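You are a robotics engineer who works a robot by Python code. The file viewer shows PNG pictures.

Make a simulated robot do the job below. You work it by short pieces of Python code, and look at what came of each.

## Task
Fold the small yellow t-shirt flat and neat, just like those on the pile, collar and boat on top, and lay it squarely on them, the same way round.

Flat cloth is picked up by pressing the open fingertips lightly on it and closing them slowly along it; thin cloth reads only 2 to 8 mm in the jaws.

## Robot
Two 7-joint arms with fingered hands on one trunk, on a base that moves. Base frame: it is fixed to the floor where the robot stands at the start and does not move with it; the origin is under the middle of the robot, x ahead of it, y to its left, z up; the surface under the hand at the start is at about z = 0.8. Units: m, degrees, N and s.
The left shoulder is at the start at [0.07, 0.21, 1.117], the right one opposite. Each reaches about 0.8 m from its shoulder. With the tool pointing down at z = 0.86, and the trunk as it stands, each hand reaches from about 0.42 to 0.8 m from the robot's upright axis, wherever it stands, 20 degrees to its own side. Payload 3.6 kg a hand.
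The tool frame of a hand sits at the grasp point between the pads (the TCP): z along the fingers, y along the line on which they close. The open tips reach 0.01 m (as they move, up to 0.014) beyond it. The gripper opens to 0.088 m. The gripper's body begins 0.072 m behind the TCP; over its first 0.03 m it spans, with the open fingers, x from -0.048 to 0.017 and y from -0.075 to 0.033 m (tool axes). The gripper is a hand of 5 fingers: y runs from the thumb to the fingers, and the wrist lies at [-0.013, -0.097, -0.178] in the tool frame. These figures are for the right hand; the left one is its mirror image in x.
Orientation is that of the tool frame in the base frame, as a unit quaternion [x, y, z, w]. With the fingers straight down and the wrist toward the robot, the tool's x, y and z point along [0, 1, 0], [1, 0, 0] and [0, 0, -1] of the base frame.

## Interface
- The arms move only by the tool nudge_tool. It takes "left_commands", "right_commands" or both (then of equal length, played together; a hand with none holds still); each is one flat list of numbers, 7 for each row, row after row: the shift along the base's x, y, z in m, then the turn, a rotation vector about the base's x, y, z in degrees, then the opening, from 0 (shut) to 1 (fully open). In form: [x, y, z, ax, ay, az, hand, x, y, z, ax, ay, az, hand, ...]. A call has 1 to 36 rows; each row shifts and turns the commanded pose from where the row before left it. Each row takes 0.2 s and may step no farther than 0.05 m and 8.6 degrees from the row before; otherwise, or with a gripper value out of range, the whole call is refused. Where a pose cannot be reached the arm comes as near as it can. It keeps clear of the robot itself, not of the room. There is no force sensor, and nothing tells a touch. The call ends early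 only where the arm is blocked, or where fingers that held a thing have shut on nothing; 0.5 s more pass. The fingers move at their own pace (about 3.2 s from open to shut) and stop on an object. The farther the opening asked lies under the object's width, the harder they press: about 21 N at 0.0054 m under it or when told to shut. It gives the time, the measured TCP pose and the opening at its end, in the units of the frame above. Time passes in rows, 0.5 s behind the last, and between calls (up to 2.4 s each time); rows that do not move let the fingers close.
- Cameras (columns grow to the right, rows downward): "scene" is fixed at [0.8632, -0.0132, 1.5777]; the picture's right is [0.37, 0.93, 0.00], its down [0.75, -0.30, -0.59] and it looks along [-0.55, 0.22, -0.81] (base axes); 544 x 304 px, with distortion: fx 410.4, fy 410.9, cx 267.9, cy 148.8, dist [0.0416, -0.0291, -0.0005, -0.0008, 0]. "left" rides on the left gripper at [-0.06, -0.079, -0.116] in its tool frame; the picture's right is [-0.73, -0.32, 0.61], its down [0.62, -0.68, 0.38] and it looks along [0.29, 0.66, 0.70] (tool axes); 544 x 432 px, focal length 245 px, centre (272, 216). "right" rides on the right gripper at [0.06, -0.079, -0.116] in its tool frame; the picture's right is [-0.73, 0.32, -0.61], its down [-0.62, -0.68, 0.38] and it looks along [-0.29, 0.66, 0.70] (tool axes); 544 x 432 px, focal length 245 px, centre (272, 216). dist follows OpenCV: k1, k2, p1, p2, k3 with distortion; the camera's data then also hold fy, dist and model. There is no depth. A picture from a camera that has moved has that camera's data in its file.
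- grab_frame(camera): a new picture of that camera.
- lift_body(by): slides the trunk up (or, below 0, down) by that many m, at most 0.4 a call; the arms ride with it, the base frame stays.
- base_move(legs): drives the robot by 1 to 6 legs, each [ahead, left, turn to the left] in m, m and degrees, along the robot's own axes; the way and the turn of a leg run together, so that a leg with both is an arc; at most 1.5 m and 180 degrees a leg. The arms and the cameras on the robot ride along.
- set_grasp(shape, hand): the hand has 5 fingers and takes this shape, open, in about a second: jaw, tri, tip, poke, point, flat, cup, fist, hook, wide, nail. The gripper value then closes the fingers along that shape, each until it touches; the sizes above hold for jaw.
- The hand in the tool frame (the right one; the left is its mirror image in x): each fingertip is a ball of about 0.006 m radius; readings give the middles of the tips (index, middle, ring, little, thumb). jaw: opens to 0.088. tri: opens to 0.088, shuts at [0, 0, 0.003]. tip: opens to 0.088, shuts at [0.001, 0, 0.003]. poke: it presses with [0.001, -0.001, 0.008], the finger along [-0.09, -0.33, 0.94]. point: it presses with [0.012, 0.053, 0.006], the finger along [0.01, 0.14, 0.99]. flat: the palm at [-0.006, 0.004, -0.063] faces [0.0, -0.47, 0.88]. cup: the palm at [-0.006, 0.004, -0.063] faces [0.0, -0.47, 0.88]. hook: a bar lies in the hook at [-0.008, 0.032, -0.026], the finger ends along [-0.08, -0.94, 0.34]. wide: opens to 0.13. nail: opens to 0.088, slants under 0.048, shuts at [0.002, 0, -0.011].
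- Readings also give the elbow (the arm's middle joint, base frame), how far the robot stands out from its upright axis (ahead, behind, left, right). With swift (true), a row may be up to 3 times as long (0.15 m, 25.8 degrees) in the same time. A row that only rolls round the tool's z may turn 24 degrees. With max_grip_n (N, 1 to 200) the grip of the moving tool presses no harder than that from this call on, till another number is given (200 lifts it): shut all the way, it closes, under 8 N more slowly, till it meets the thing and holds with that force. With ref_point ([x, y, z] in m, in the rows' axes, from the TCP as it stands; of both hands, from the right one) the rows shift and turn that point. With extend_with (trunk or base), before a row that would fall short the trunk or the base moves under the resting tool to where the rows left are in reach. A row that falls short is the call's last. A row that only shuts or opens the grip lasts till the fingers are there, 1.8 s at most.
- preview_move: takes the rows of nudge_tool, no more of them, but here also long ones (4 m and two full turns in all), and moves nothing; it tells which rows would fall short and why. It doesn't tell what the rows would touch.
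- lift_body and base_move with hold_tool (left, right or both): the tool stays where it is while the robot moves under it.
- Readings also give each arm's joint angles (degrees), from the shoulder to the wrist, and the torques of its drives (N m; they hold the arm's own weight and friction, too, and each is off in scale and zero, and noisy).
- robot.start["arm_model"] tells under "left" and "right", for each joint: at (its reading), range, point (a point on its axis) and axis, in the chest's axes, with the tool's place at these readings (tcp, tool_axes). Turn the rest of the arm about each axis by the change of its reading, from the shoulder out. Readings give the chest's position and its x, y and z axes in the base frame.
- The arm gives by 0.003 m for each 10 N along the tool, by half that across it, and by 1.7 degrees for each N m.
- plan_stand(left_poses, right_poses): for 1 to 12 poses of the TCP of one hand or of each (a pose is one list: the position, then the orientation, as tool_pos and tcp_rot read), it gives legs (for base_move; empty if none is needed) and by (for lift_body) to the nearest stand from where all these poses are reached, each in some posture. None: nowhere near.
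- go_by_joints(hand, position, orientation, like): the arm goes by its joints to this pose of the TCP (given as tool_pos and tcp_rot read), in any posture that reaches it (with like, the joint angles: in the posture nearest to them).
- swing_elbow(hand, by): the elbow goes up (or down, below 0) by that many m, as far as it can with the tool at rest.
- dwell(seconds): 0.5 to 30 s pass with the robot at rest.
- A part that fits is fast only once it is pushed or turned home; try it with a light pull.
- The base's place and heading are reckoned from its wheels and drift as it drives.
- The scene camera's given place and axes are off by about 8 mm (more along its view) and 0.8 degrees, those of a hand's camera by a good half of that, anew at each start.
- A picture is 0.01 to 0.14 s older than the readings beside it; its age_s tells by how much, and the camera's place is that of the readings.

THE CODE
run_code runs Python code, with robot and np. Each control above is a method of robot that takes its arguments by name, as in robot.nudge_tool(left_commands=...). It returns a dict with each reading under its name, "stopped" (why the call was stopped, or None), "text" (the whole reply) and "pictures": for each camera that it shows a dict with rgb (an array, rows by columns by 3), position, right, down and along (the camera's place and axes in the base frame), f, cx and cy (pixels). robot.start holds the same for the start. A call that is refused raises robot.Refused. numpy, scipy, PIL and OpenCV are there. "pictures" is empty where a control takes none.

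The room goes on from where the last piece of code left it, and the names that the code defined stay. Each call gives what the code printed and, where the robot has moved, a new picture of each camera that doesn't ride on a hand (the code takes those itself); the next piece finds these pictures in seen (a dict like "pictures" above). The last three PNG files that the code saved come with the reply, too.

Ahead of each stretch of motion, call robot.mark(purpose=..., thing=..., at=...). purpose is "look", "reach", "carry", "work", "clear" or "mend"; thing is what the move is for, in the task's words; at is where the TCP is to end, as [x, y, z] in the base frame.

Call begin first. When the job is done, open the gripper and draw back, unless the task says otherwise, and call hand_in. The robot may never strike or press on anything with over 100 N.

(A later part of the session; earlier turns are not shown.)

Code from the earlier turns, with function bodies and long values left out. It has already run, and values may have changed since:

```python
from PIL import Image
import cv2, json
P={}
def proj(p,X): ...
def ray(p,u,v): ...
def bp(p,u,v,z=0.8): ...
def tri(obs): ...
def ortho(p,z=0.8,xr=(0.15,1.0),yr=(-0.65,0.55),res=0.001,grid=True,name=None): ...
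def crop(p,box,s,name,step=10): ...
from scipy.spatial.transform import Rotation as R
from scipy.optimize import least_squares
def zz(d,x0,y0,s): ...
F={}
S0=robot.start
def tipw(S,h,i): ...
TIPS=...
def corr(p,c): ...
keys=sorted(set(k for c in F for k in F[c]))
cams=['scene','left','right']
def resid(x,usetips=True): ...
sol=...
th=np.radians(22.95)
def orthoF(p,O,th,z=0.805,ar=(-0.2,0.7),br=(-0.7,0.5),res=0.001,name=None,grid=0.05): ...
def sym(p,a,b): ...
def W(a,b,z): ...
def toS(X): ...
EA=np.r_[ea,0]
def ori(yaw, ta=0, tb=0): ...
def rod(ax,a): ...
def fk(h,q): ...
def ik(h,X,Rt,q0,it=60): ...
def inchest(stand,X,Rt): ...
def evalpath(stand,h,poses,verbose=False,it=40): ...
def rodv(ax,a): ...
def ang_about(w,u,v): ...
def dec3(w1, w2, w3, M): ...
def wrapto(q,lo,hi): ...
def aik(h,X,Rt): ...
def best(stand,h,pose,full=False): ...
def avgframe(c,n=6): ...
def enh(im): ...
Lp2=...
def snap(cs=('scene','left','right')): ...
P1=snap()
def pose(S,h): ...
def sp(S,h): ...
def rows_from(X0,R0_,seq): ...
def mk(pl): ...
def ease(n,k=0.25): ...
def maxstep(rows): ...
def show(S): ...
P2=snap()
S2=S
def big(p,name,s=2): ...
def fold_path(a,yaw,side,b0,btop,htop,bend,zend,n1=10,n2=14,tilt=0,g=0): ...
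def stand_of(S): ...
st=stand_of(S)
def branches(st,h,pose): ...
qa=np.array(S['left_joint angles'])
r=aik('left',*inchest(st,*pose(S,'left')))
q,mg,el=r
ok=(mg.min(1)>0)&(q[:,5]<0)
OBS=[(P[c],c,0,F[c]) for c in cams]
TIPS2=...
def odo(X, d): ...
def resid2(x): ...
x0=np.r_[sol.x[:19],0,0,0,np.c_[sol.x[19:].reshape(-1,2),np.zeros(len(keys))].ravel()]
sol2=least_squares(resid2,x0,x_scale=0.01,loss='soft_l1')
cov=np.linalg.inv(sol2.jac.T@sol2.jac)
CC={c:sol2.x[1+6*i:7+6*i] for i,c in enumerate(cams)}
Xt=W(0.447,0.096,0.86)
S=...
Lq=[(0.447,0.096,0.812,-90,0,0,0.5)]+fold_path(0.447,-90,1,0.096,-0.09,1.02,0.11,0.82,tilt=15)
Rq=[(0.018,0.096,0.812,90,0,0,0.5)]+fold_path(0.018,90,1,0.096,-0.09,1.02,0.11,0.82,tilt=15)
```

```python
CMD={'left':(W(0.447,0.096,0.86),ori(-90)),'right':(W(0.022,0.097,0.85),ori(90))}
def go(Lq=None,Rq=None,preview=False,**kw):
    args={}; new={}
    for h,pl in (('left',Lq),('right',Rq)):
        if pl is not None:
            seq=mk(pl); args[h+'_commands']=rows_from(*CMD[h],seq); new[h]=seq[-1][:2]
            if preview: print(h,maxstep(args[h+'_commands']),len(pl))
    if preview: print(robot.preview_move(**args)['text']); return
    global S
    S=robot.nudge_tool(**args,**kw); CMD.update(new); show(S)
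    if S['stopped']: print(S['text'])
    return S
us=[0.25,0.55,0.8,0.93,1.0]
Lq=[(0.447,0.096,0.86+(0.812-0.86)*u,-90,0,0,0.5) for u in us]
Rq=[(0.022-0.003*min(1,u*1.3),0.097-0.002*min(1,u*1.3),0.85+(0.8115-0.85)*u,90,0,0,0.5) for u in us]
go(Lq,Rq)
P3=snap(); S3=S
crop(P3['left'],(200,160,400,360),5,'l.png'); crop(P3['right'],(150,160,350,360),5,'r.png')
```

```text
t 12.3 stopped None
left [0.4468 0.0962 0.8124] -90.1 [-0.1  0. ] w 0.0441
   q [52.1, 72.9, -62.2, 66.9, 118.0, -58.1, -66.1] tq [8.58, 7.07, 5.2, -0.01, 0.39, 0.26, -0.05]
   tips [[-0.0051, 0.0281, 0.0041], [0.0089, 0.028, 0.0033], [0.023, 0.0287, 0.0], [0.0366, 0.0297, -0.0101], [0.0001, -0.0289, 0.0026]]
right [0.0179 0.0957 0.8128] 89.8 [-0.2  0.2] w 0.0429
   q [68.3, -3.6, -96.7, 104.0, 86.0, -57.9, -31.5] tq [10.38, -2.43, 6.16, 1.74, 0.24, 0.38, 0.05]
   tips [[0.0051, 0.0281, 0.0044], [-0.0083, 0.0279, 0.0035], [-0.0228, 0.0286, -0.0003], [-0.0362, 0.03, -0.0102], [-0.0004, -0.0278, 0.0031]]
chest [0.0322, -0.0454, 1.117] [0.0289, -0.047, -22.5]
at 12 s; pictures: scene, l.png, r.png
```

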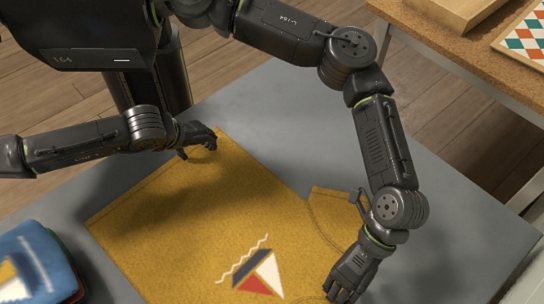

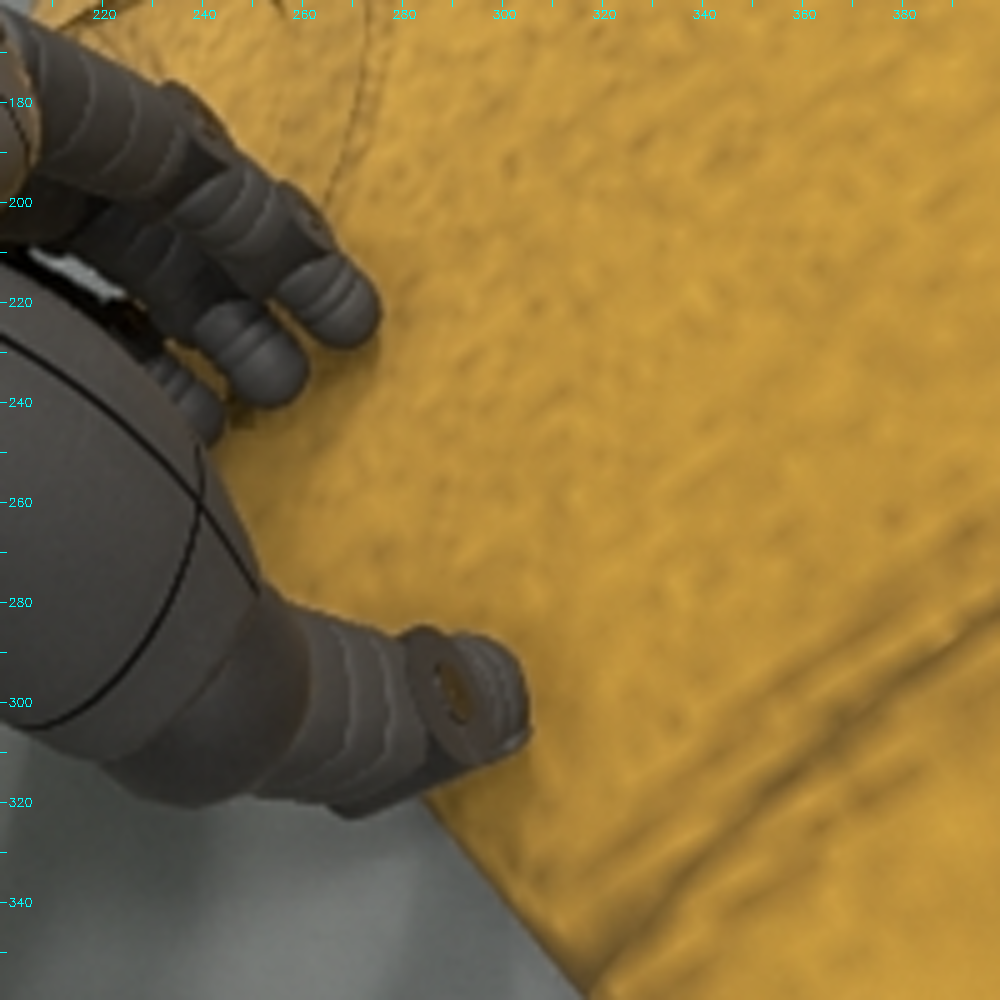

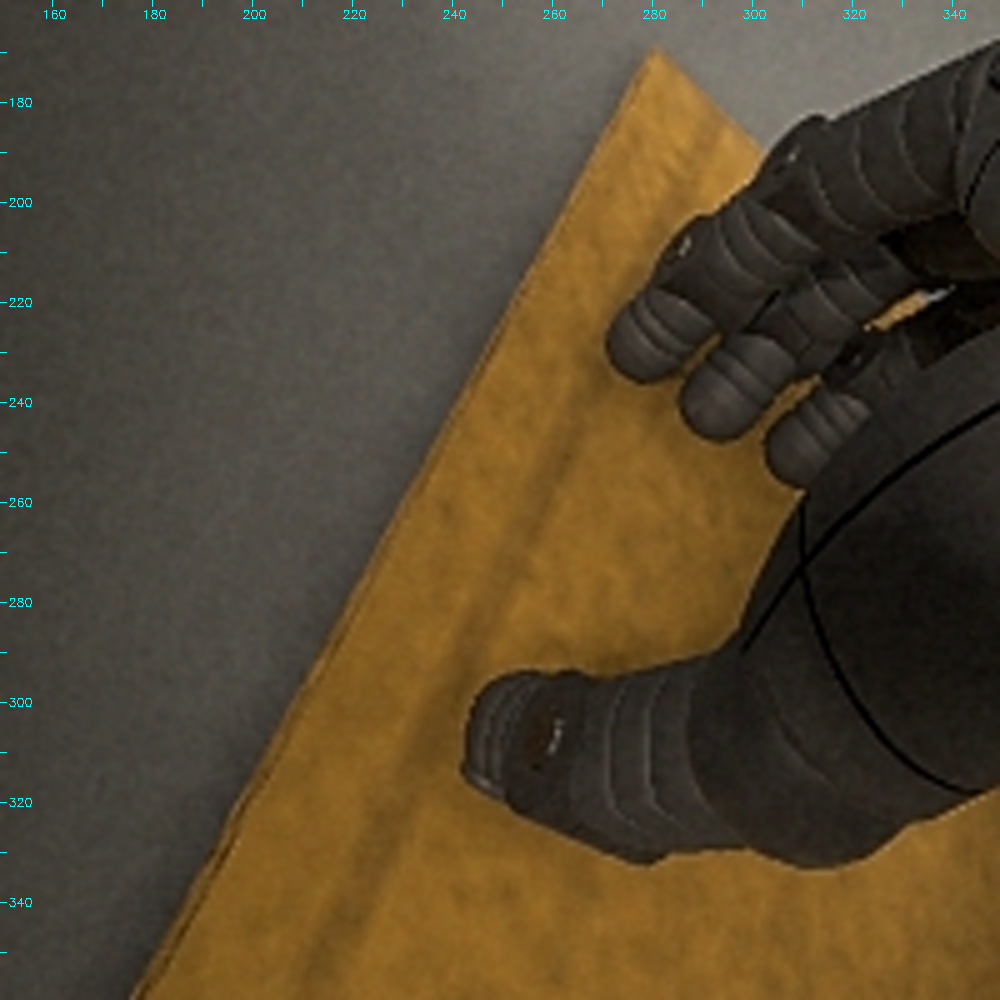

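```python
go([(0.447,0.096,0.8095,-90,0,0,0.5)],[(0.019,0.095,0.8087,90,0,0,0.5)])
P4=snap(); S4=S
crop(P4['left'],(200,160,400,360),5,'l.png'); crop(P4['right'],(150,160,350,360),5,'r.png')
```

```text
t 13.0 stopped None
left [0.4468 0.0961 0.8115] -90.1 [-0.2  0. ] w 0.0441
   q [51.8, 72.7, -62.2, 66.6, 118.2, -57.9, -66.4] tq [7.12, 6.69, 4.34, -0.26, 0.19, 0.11, -0.05]
   tips [[-0.0051, 0.0281, 0.0041], [0.0089, 0.028, 0.0033], [0.023, 0.0287, 0.0], [0.0366, 0.0297, -0.0101], [0.0001, -0.0289, 0.0026]]
right [0.0177 0.096  0.8113] 89.8 [-0.1  0.1] w 0.0429
   q [66.2, -3.4, -95.6, 103.8, 84.5, -59.5, -31.9] tq [9.82, -1.49, 5.04, 1.19, 0.22, 0.12, -0.02]
   tips [[0.0051, 0.0281, 0.0044], [-0.0083, 0.0279, 0.0035], [-0.0228, 0.0286, -0.0003], [-0.0362, 0.03, -0.0102], [-0.0004, -0.0278, 0.0031]]
chest [0.0316, -0.0456, 1.1177] [0.0289, -0.047, -22.5]
at 13 s; pictures: scene, l.png, r.png
```

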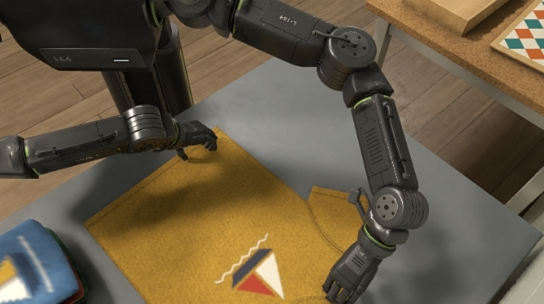

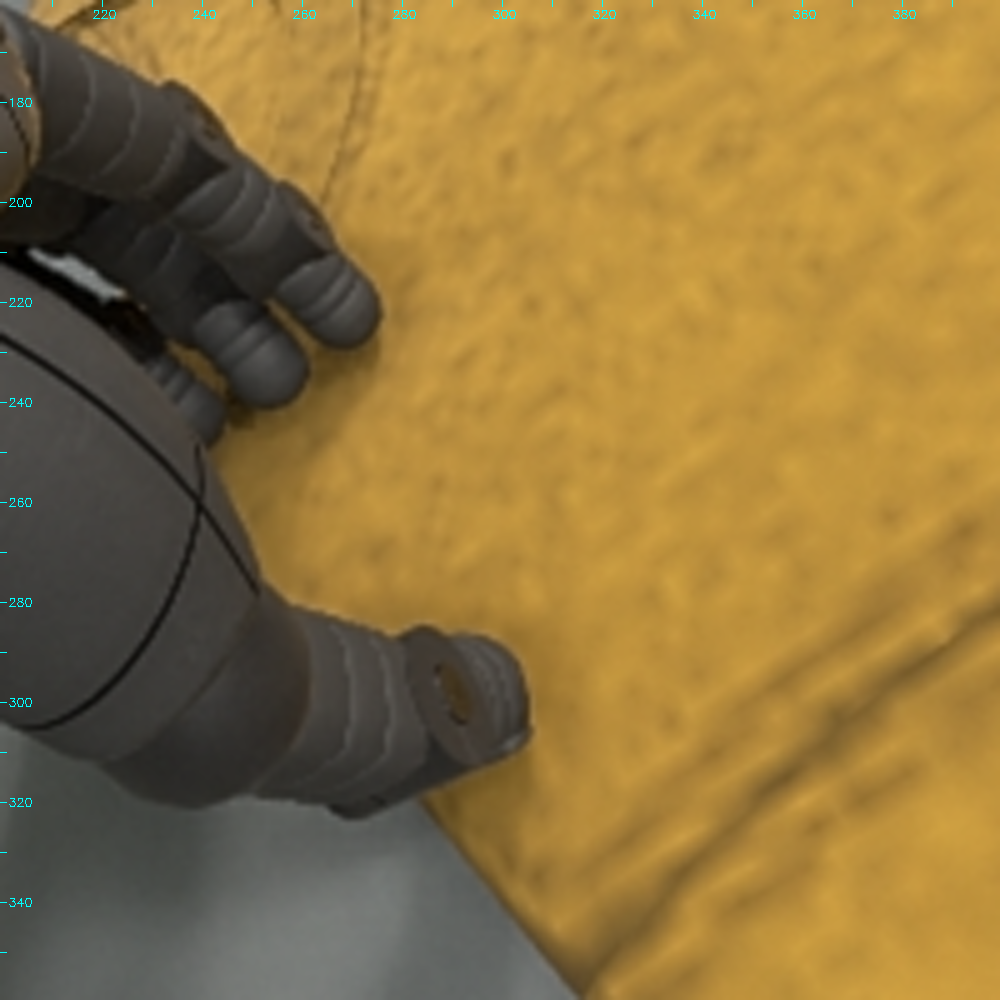

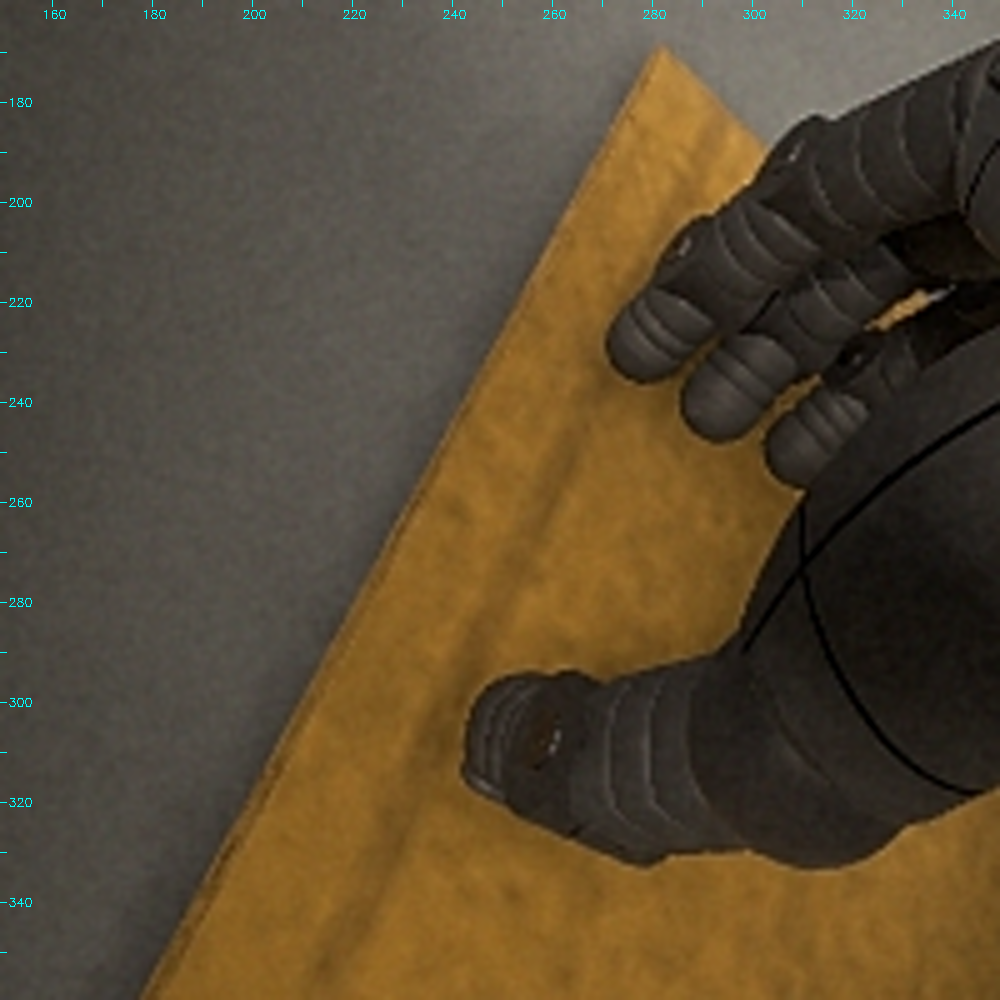

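```python
robot.mark(purpose='work',thing='yellow t-shirt: pinch the left fold line and fold the left side under',at=list(W(0.447,0.11,0.82)))
gs=[0.45,0.40,0.35,0.30,0.25,0.20,0.15,0.10,0.05,0.0]
go([(0.447,0.096,0.8095,-90,-1.4,0,g) for g in gs],[(0.019,0.095,0.8087,90,1.4,0,g) for g in gs])
P5=snap(); S5=S
big(P5['left'],'l.png'); big(P5['right'],'r.png')
```

```text
t 16.9 stopped None
left [0.4467 0.0963 0.811 ] -90.1 [-1.5 -0. ] w 0.0087
   q [51.0, 72.8, -61.6, 66.3, 119.9, -57.6, -68.0] tq [7.68, 7.51, 4.38, -0.13, 0.16, 0.18, -0.03]
   tips [[-0.005, 0.0116, 0.0034], [0.0095, 0.0112, 0.0041], [0.0236, 0.006, -0.0006], [0.036, 0.0076, -0.0115], [-0.002, -0.001, -0.0009]]
right [0.0182 0.0957 0.8109] 89.8 [1.4 0.2] w 0.0095
   q [64.2, -2.5, -94.1, 103.7, 84.4, -60.2, -33.6] tq [10.15, -2.58, 4.66, 1.37, 0.25, 0.13, 0.02]
   tips [[0.0061, 0.0124, 0.003], [-0.0091, 0.0131, 0.003], [-0.0228, 0.0075, 0.0012], [-0.0358, 0.0088, -0.0098], [0.0024, 0.0024, -0.0015]]
chest [0.0315, -0.0456, 1.1172] [0.0289, -0.047, -22.5]
at 17 s; pictures: scene, l.png, r.png
```

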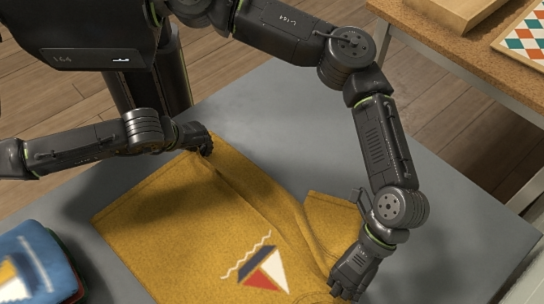

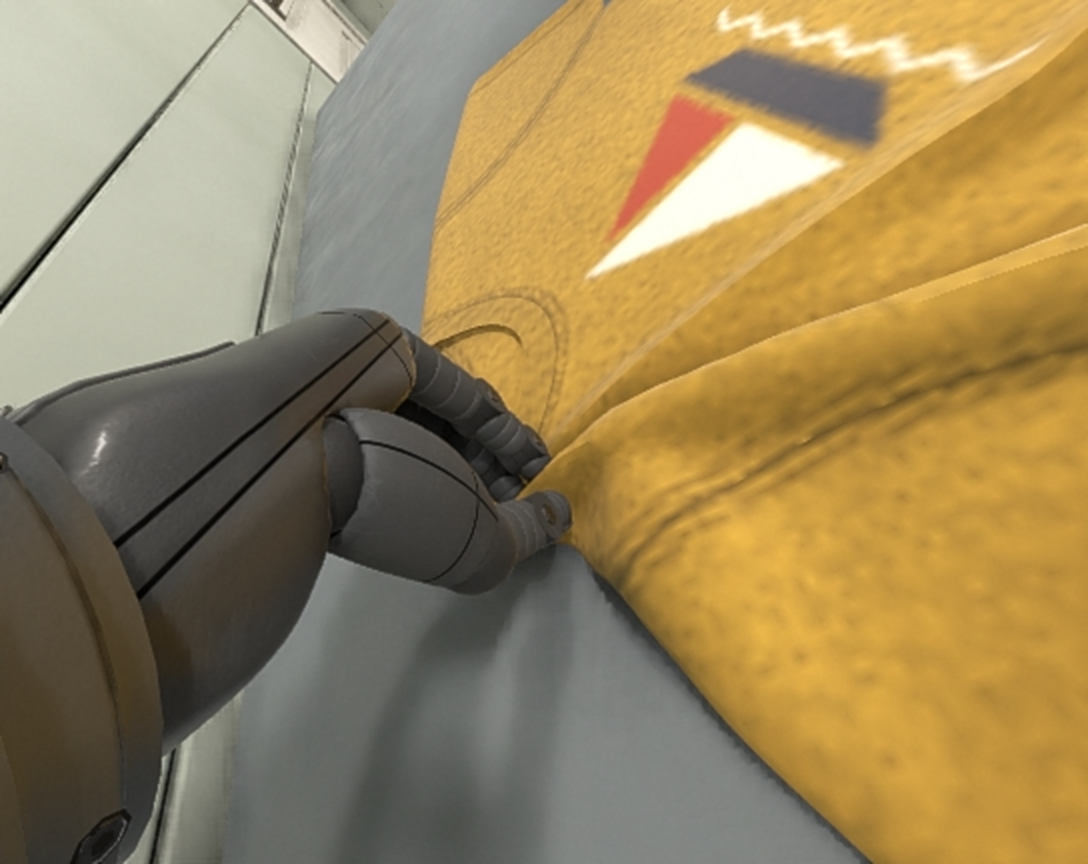

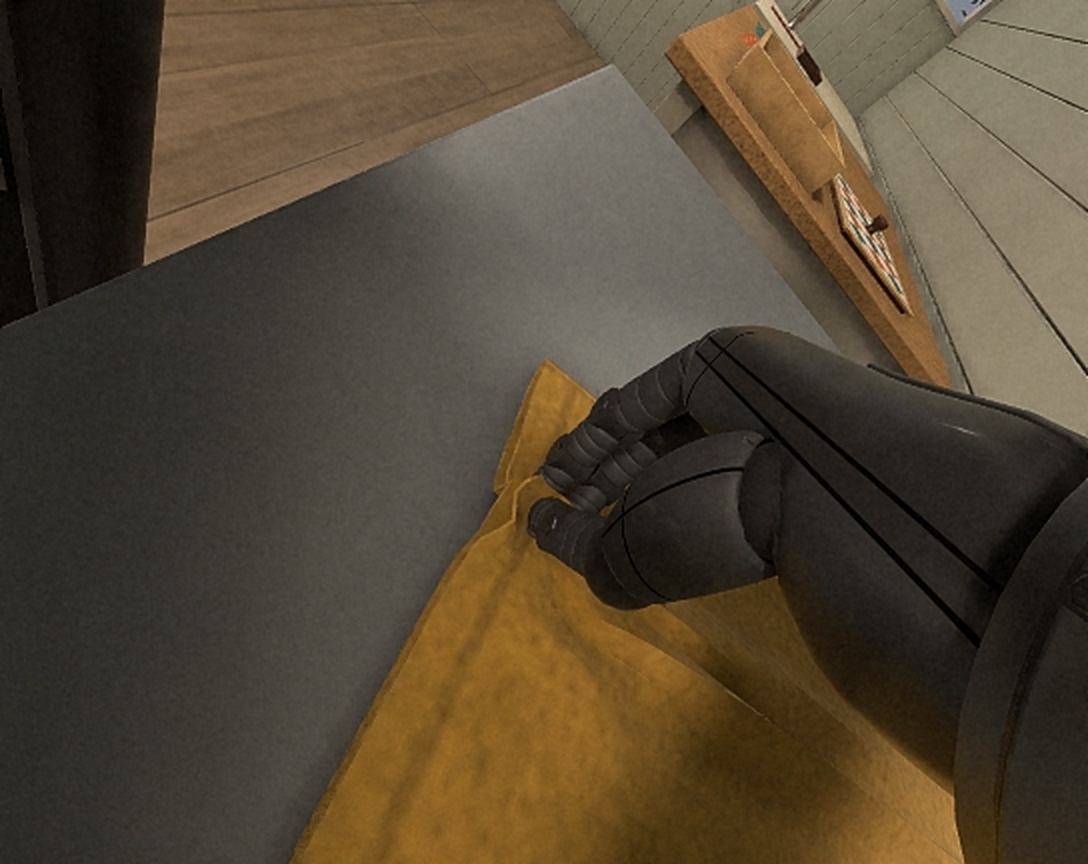

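```python
def zoom(p,box,s,name):
    x0,y0,x1,y1=box
    Image.fromarray(enh(cv2.resize(p['rgb'][y0:y1,x0:x1],None,fx=s,fy=s,interpolation=cv2.INTER_CUBIC))).save(name)
zoom(avgframe('right'),(190,170,330,340),7,'r.png'); zoom(avgframe('left'),(220,180,360,320),7,'l.png'); zoom(avgframe('scene'),(80,110,400,304),4,'s.png')
```

```text
at 18 s; pictures: r.png, l.png, s.png
```

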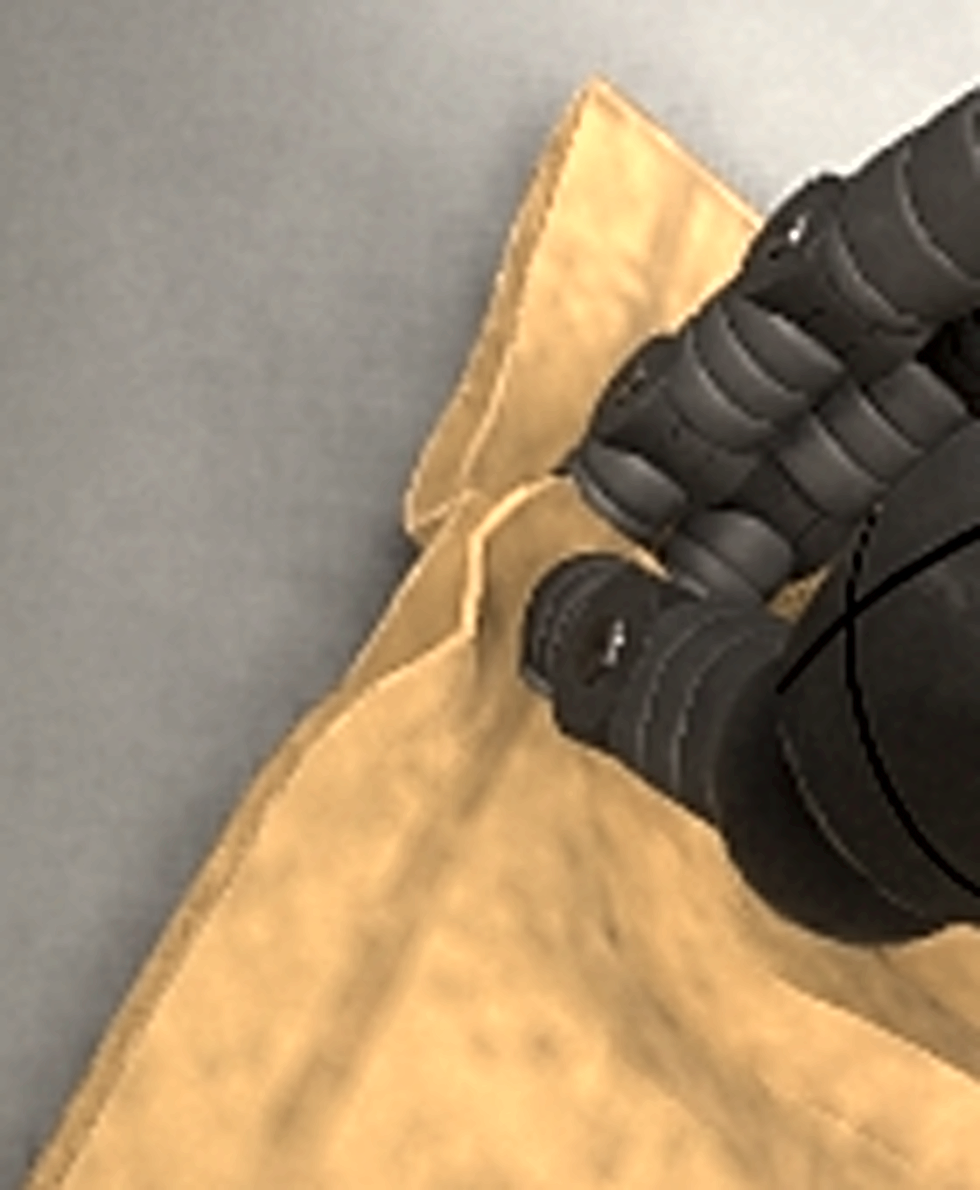

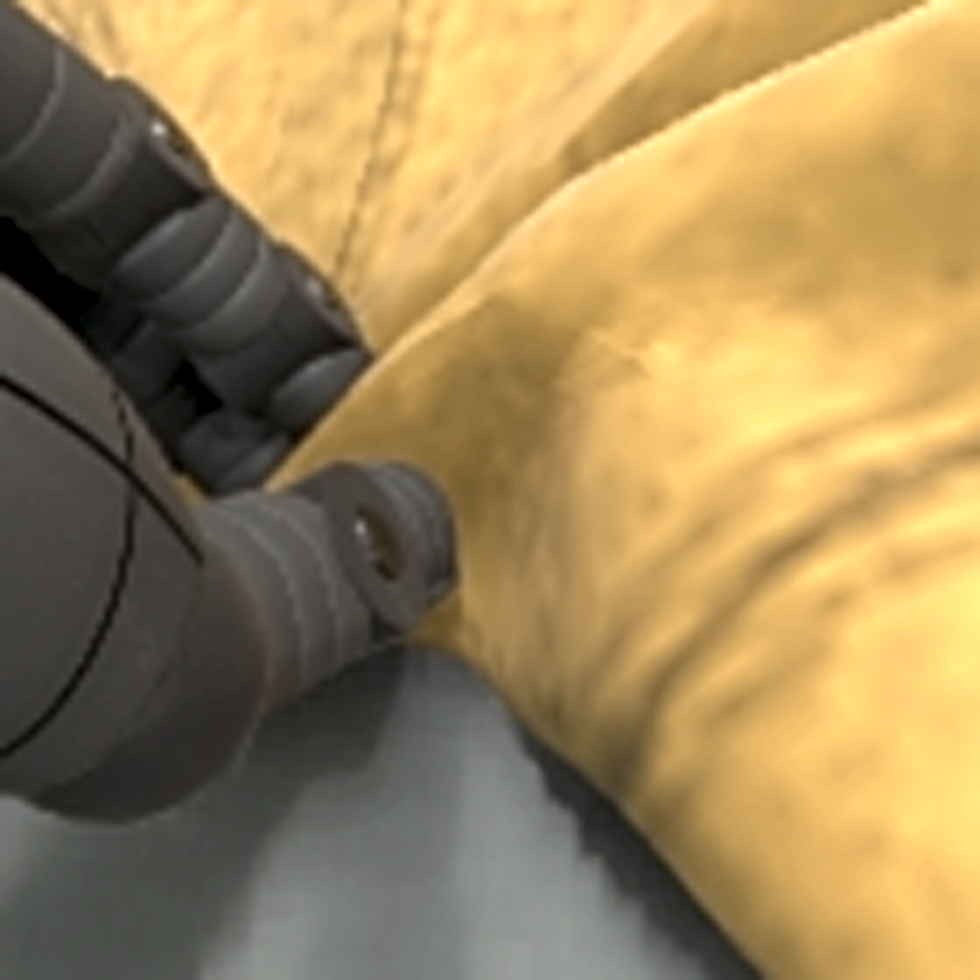

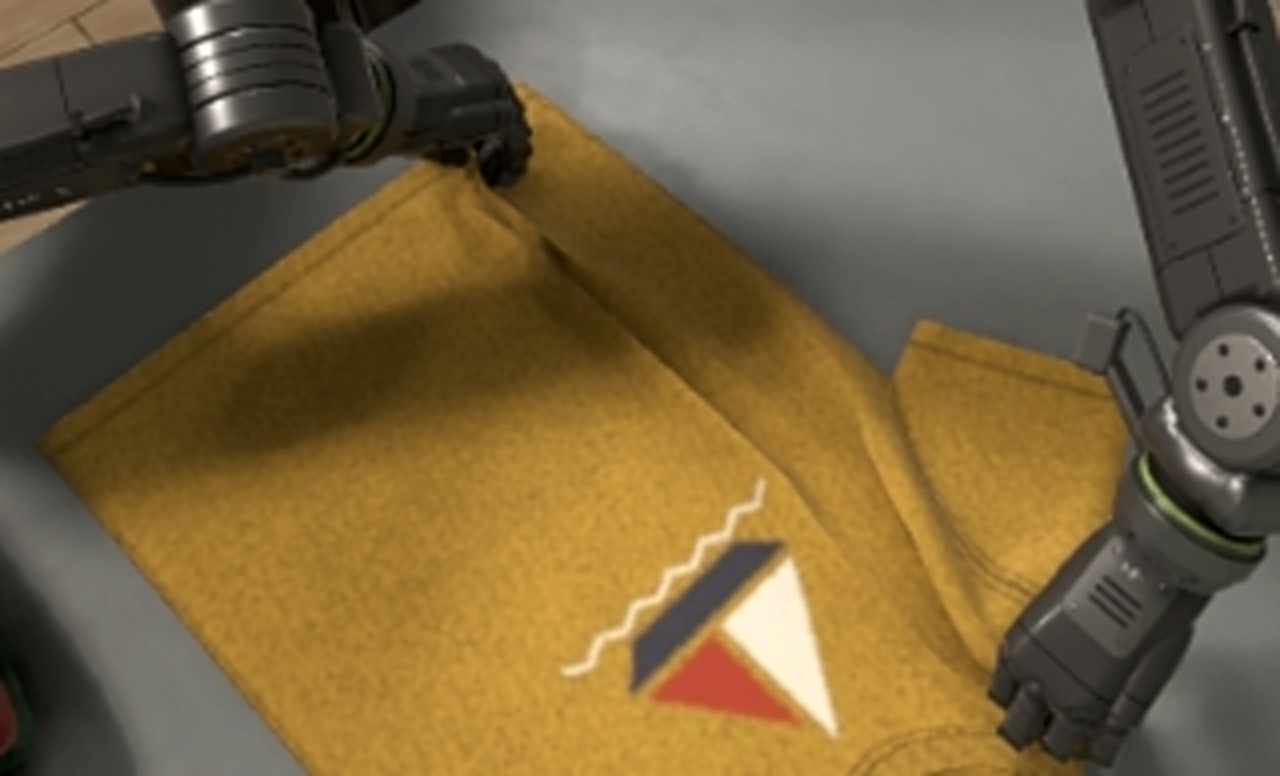

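```python
us=[0.06,0.17,0.33,0.52,0.72,0.88,1.0]
Lq=[(0.447+0.002*u,0.096-0.07*u**1.3,0.8095+0.09*u,-90,-1.4*(1-u),0,0) for u in us]
Rq=[(0.019-0.002*u,0.095-0.07*u**1.3,0.8087+0.09*u,90,1.4*(1-u),0,0) for u in us]
go(Lq,Rq)
P6=snap(); S6=S
big(P6['left'],'l.png'); big(P6['right'],'r.png'); big(P6['scene'],'s.png')
```

```text
t 19.8 stopped None
left [0.4494 0.0262 0.8994] -90.1 [-0.2 -0.1] w 0.0061
   q [67.5, 67.4, -63.7, 68.7, 108.1, -66.4, -51.2] tq [11.28, 4.48, 5.7, 0.81, 0.34, 0.53, 0.0]
   tips [[-0.0025, 0.012, 0.0036], [0.0094, 0.0105, 0.0029], [0.0234, 0.0044, -0.0002], [0.0356, 0.0058, -0.0114], [-0.0007, -0.0008, 0.0006]]
right [0.0161 0.0262 0.8996] 90.1 [0. 0.] w 0.0072
   q [76.5, 6.6, -85.7, 111.2, 98.7, -66.1, -35.3] tq [12.53, -0.21, 6.17, 0.95, 0.49, 0.35, 0.01]
   tips [[0.004, 0.0135, 0.0044], [-0.009, 0.0115, 0.0039], [-0.0223, 0.0057, 0.001], [-0.0363, 0.0067, -0.01], [0.0005, 0.0017, -0.0015]]
chest [0.0324, -0.0458, 1.117] [0.0289, -0.047, -22.5]
at 20 s; pictures: scene, l.png, r.png, s.png
```

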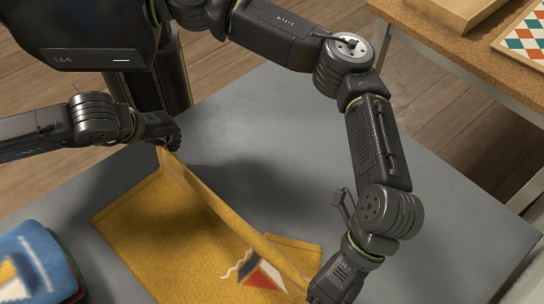

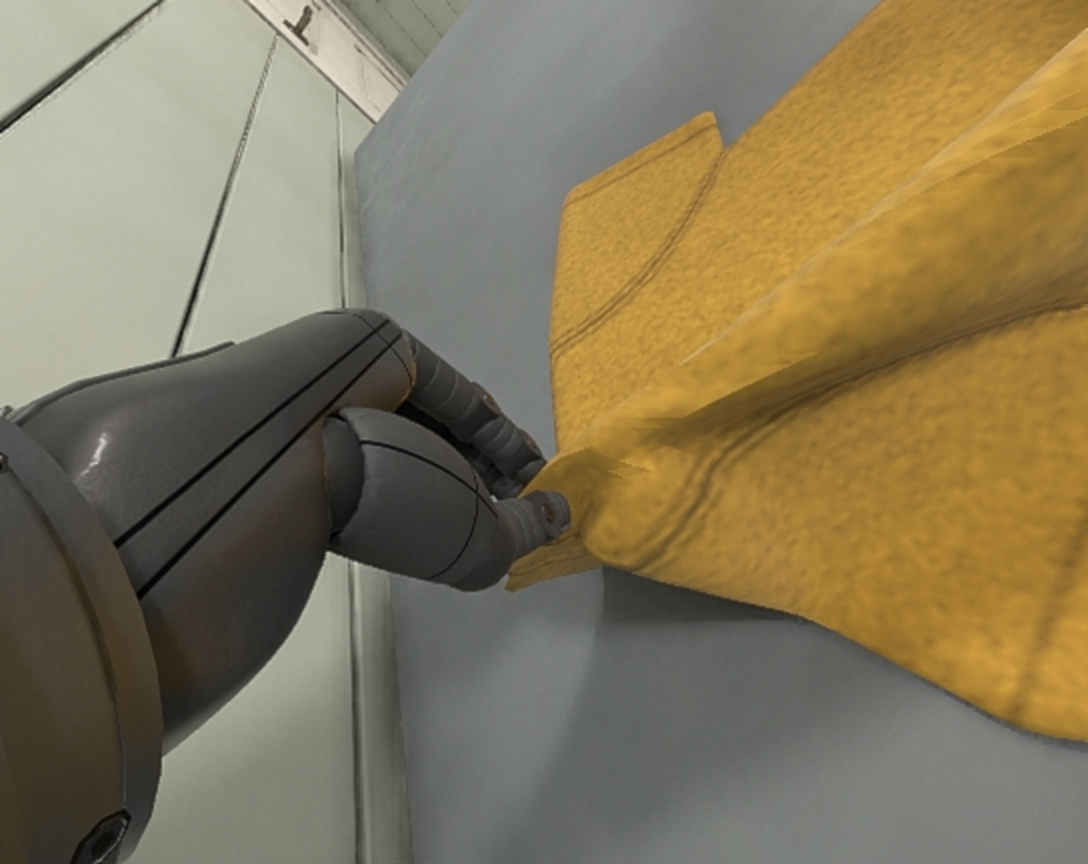

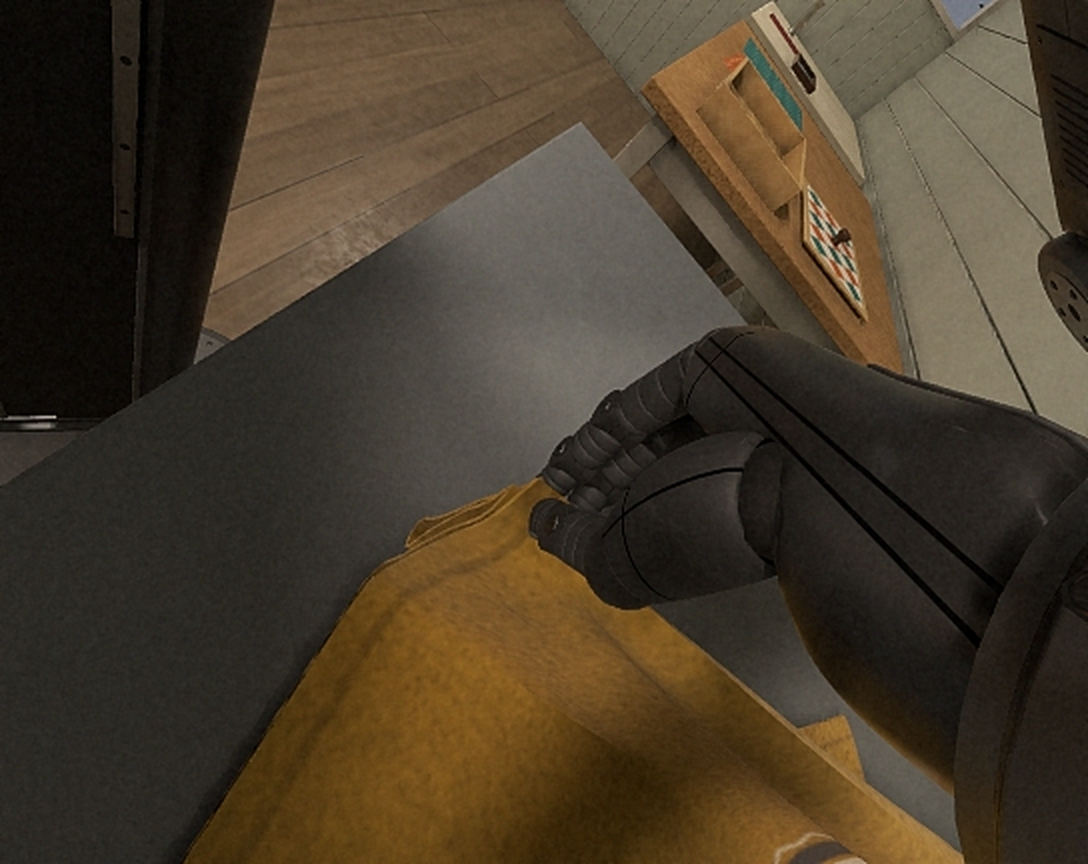

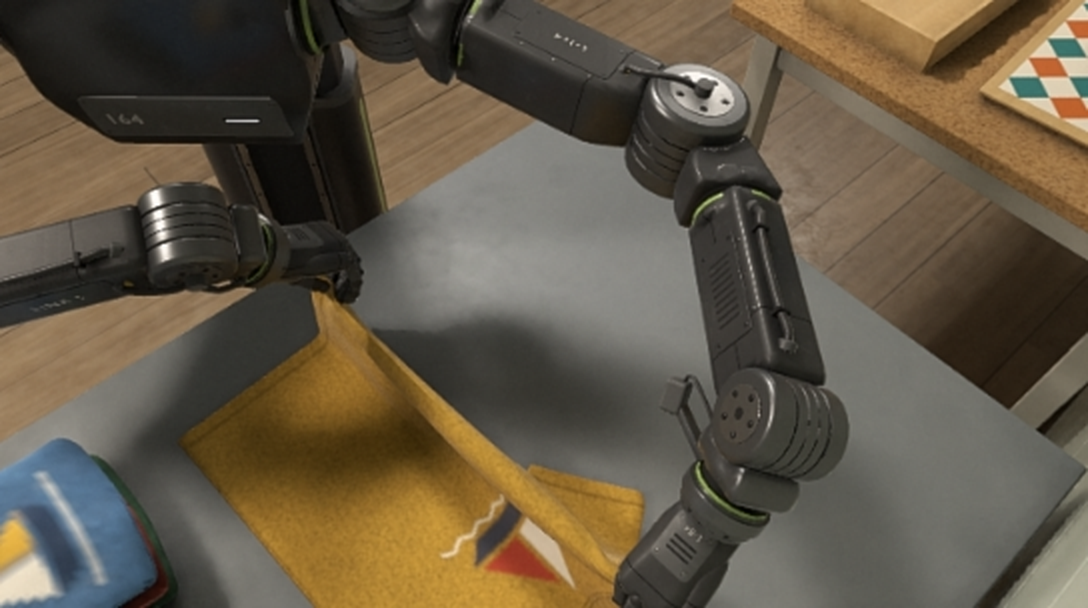

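```python
us=ease(6)
Lq=[(0.449,0.026-0.093*u,0.8995+0.098*u,-90,0,0,0) for u in us]
Rq=[(0.017,0.025-0.093*u,0.8987+0.098*u,90,0,0,0) for u in us]
go(Lq,Rq)
P7=snap(); S7=S
big(P7['left'],'l.png'); big(P7['right'],'r.png'); big(P7['scene'],'s.png')
```

```text
t 21.9 stopped None
left [ 0.4495 -0.0671  0.9982] -90.1 [-0.2 -0.1] w 0.0061
   q [87.8, 53.1, -72.0, 57.7, 104.5, -74.5, -42.2] tq [13.84, 0.29, 4.93, 0.17, 0.34, 0.57, 0.0]
   tips [[-0.0025, 0.012, 0.0036], [0.0094, 0.0105, 0.0029], [0.0234, 0.0044, -0.0002], [0.0356, 0.0058, -0.0114], [-0.0007, -0.0008, 0.0006]]
right [ 0.0163 -0.0672  0.998 ] 90.1 [-0.  -0.1] w 0.0072
   q [95.6, 19.1, -84.9, 108.6, 124.4, -69.3, -49.5] tq [13.62, 1.21, 5.99, -0.56, 0.56, 0.35, 0.0]
   tips [[0.004, 0.0135, 0.0044], [-0.009, 0.0115, 0.0039], [-0.0223, 0.0057, 0.001], [-0.0363, 0.0067, -0.01], [0.0005, 0.0017, -0.0015]]
chest [0.0326, -0.0465, 1.1169] [0.0289, -0.047, -22.5]
at 22 s; pictures: scene, l.png, r.png, s.png
```

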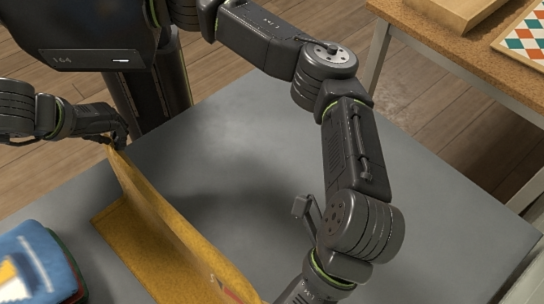

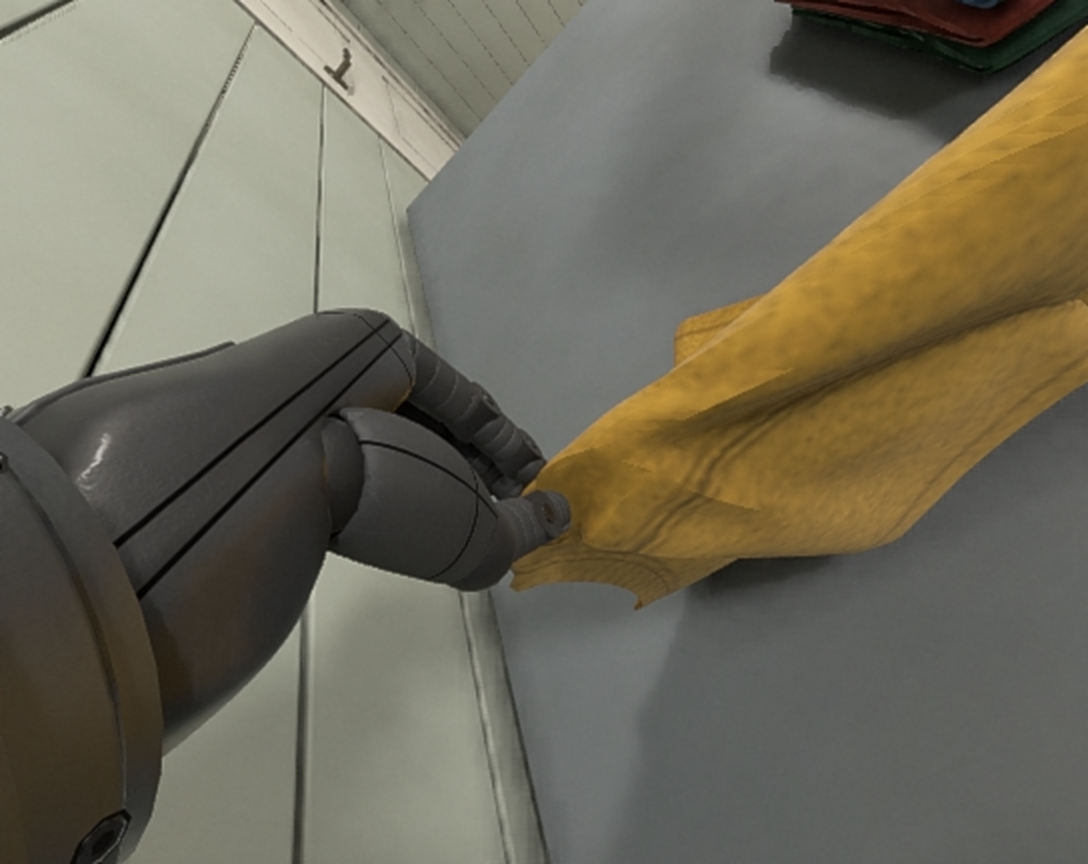

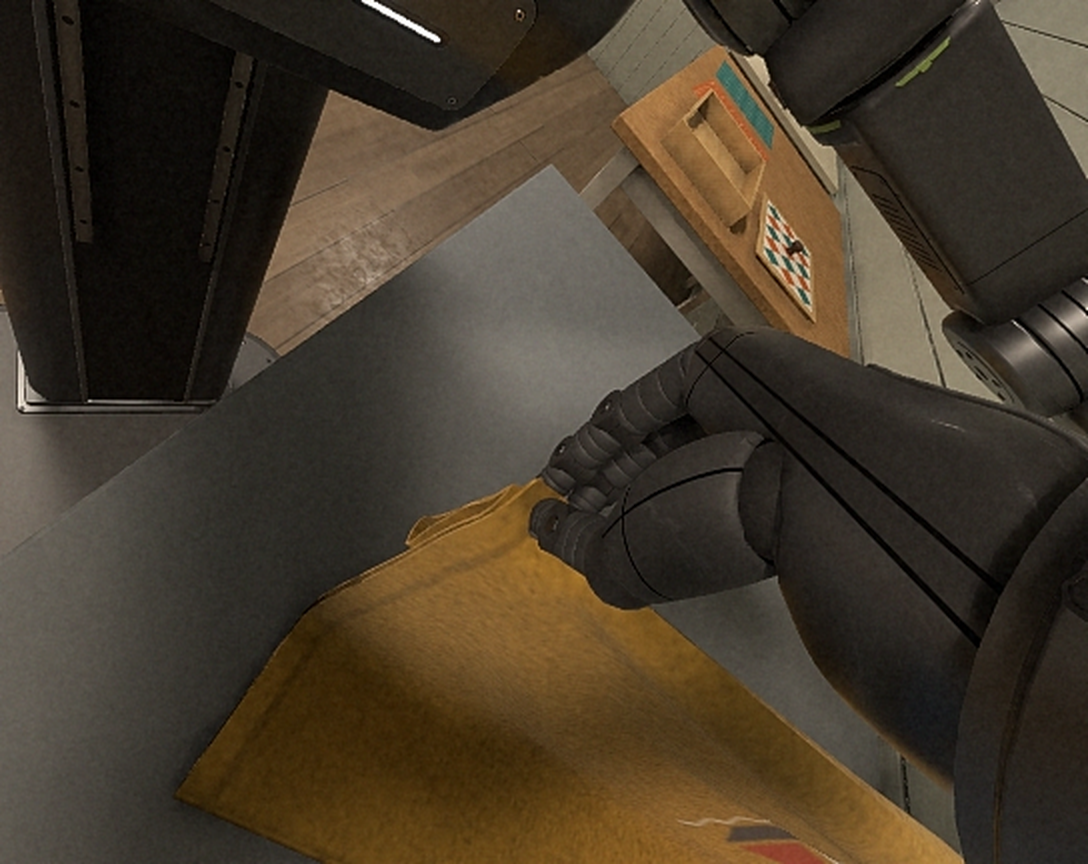

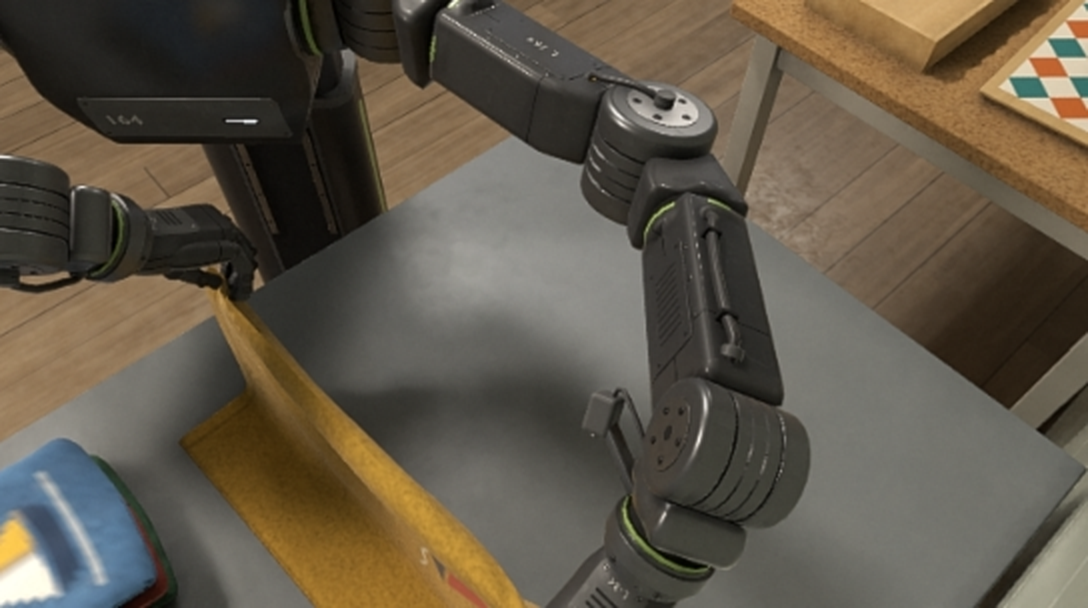

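```python
def onplane(p,u,v,n,d0):
    d=ray(p,u,v); t=(d0-(p['position']-W(0,0,0))@n)/(d@n); return np.round(toS(p['position']+t*d),3)
q=corr(P7['left'],CC['left'])
for a_ in (0.36,0.372,0.385): print('tip',onplane(q,888/2,543/2,EA,a_))
for a_ in (0.29,): print('armpit?',onplane(q,1080/2,300/2,EA,a_))
q=corr(P7['right'],CC['right'])
print('hem flap corner',onplane(q,408/2,545/2,EA,-0.005),'body bend',onplane(q,300/2,615/2,EA,-0.005),'far corner',toS(bp(q,178/2,795/2,0.803)))
im=cv2.resize(P7['scene']['rgb'],None,fx=3,fy=3,interpolation=cv2.INTER_CUBIC)
qs=corr(P7['scene'],CC['scene'])
for dz,col in ((0.005,(255,0,0)),(-0.08,(0,255,0)),(-0.19,(0,0,255))):
    pts=np.array([proj(qs,W(a_+0.003,-0.067+0.001,0.998+dz)) for a_ in (0.0,0.45)])*3+1
    cv2.line(im,tuple(pts[0].astype(int)),tuple(pts[1].astype(int)),col,1)
Image.fromarray(im[300:,:1000]).save('s.png')
```

```text
tip [ 0.36  -0.1    0.599]
tip [ 0.372 -0.055  0.803]
tip [ 0.385 -0.006  1.025]
armpit? [ 0.29  -0.059  0.921]
hem flap corner [-0.005 -0.072  0.939] body bend [-0.005 -0.084  0.811] far corner [-0.00183768 -0.16700629  0.803     ]
at 22 s; pictures: s.png
```

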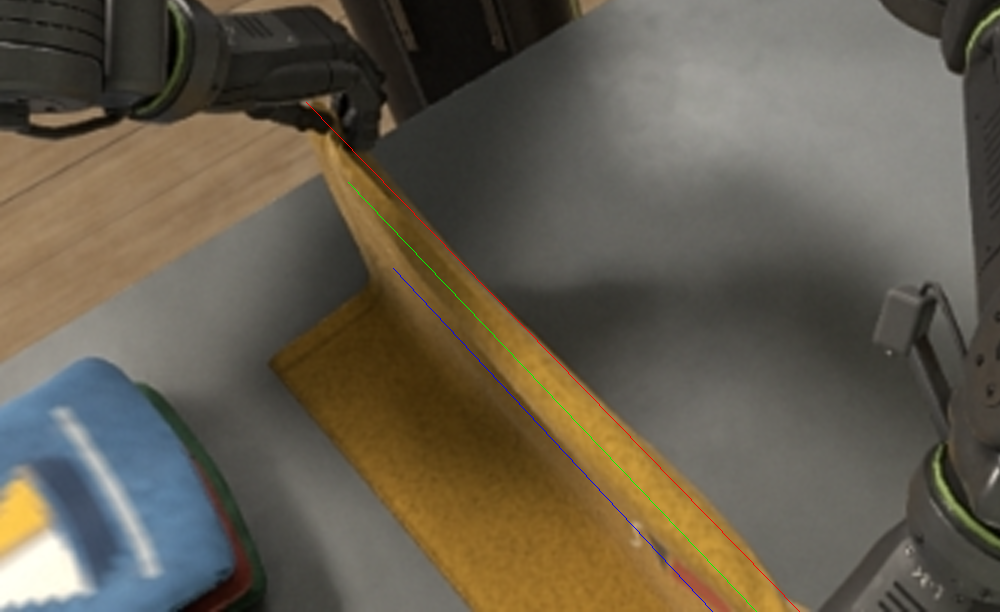

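```python
from scipy.interpolate import PchipInterpolator
def curve(pts,n,k=0.2):
    pts=np.array(pts,float); d=np.r_[0,np.cumsum(np.linalg.norm(np.diff(pts,axis=0),axis=1))]; d/=d[-1]
    u=ease(n,k); return PchipInterpolator(d,pts)(u),u
c,u=curve([(-0.067,0.9975),(-0.03,0.971),(0.035,0.902),(0.062,0.872),(0.095,0.843),(0.113,0.820)],18)
Lq=[(0.449,b,z,-90,-15*t**2,0,0) for (b,z),t in zip(c,u)]
Rq=[(0.017,b-0.001,z-0.0008,90,-15*t**2,0,0) for (b,z),t in zip(c,u)]
go(Lq,Rq)
P8=snap(); S8=S
big(P8['left'],'l.png'); big(P8['right'],'r.png'); big(P8['scene'],'s.png')
```

```text
t 26.2 stopped None
left [0.449  0.1132 0.8201] -89.9 [-14.9   0.1] w 0.0061
   q [48.1, 77.1, -65.4, 63.2, 145.7, -55.5, -87.5] tq [7.7, 8.56, 5.26, -0.57, 0.54, 0.11, -0.05]
   tips [[-0.0025, 0.012, 0.0036], [0.0094, 0.0105, 0.0029], [0.0234, 0.0044, -0.0002], [0.0356, 0.0058, -0.0114], [-0.0006, -0.0001, 0.0]]
right [0.0167 0.1123 0.8209] 90.0 [-14.9  -0. ] w 0.0068
   q [71.8, -14.4, -97.4, 101.7, 79.2, -69.9, -19.4] tq [9.49, -2.83, 6.4, 1.21, 0.19, 0.32, 0.03]
   tips [[0.004, 0.0135, 0.0044], [-0.009, 0.0115, 0.0039], [-0.0227, 0.0056, 0.0015], [-0.0363, 0.0067, -0.01], [0.0011, 0.0016, -0.0006]]
chest [0.0321, -0.0448, 1.1168] [0.0289, -0.047, -22.5]
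at 26 s; pictures: scene, l.png, r.png, s.png
```

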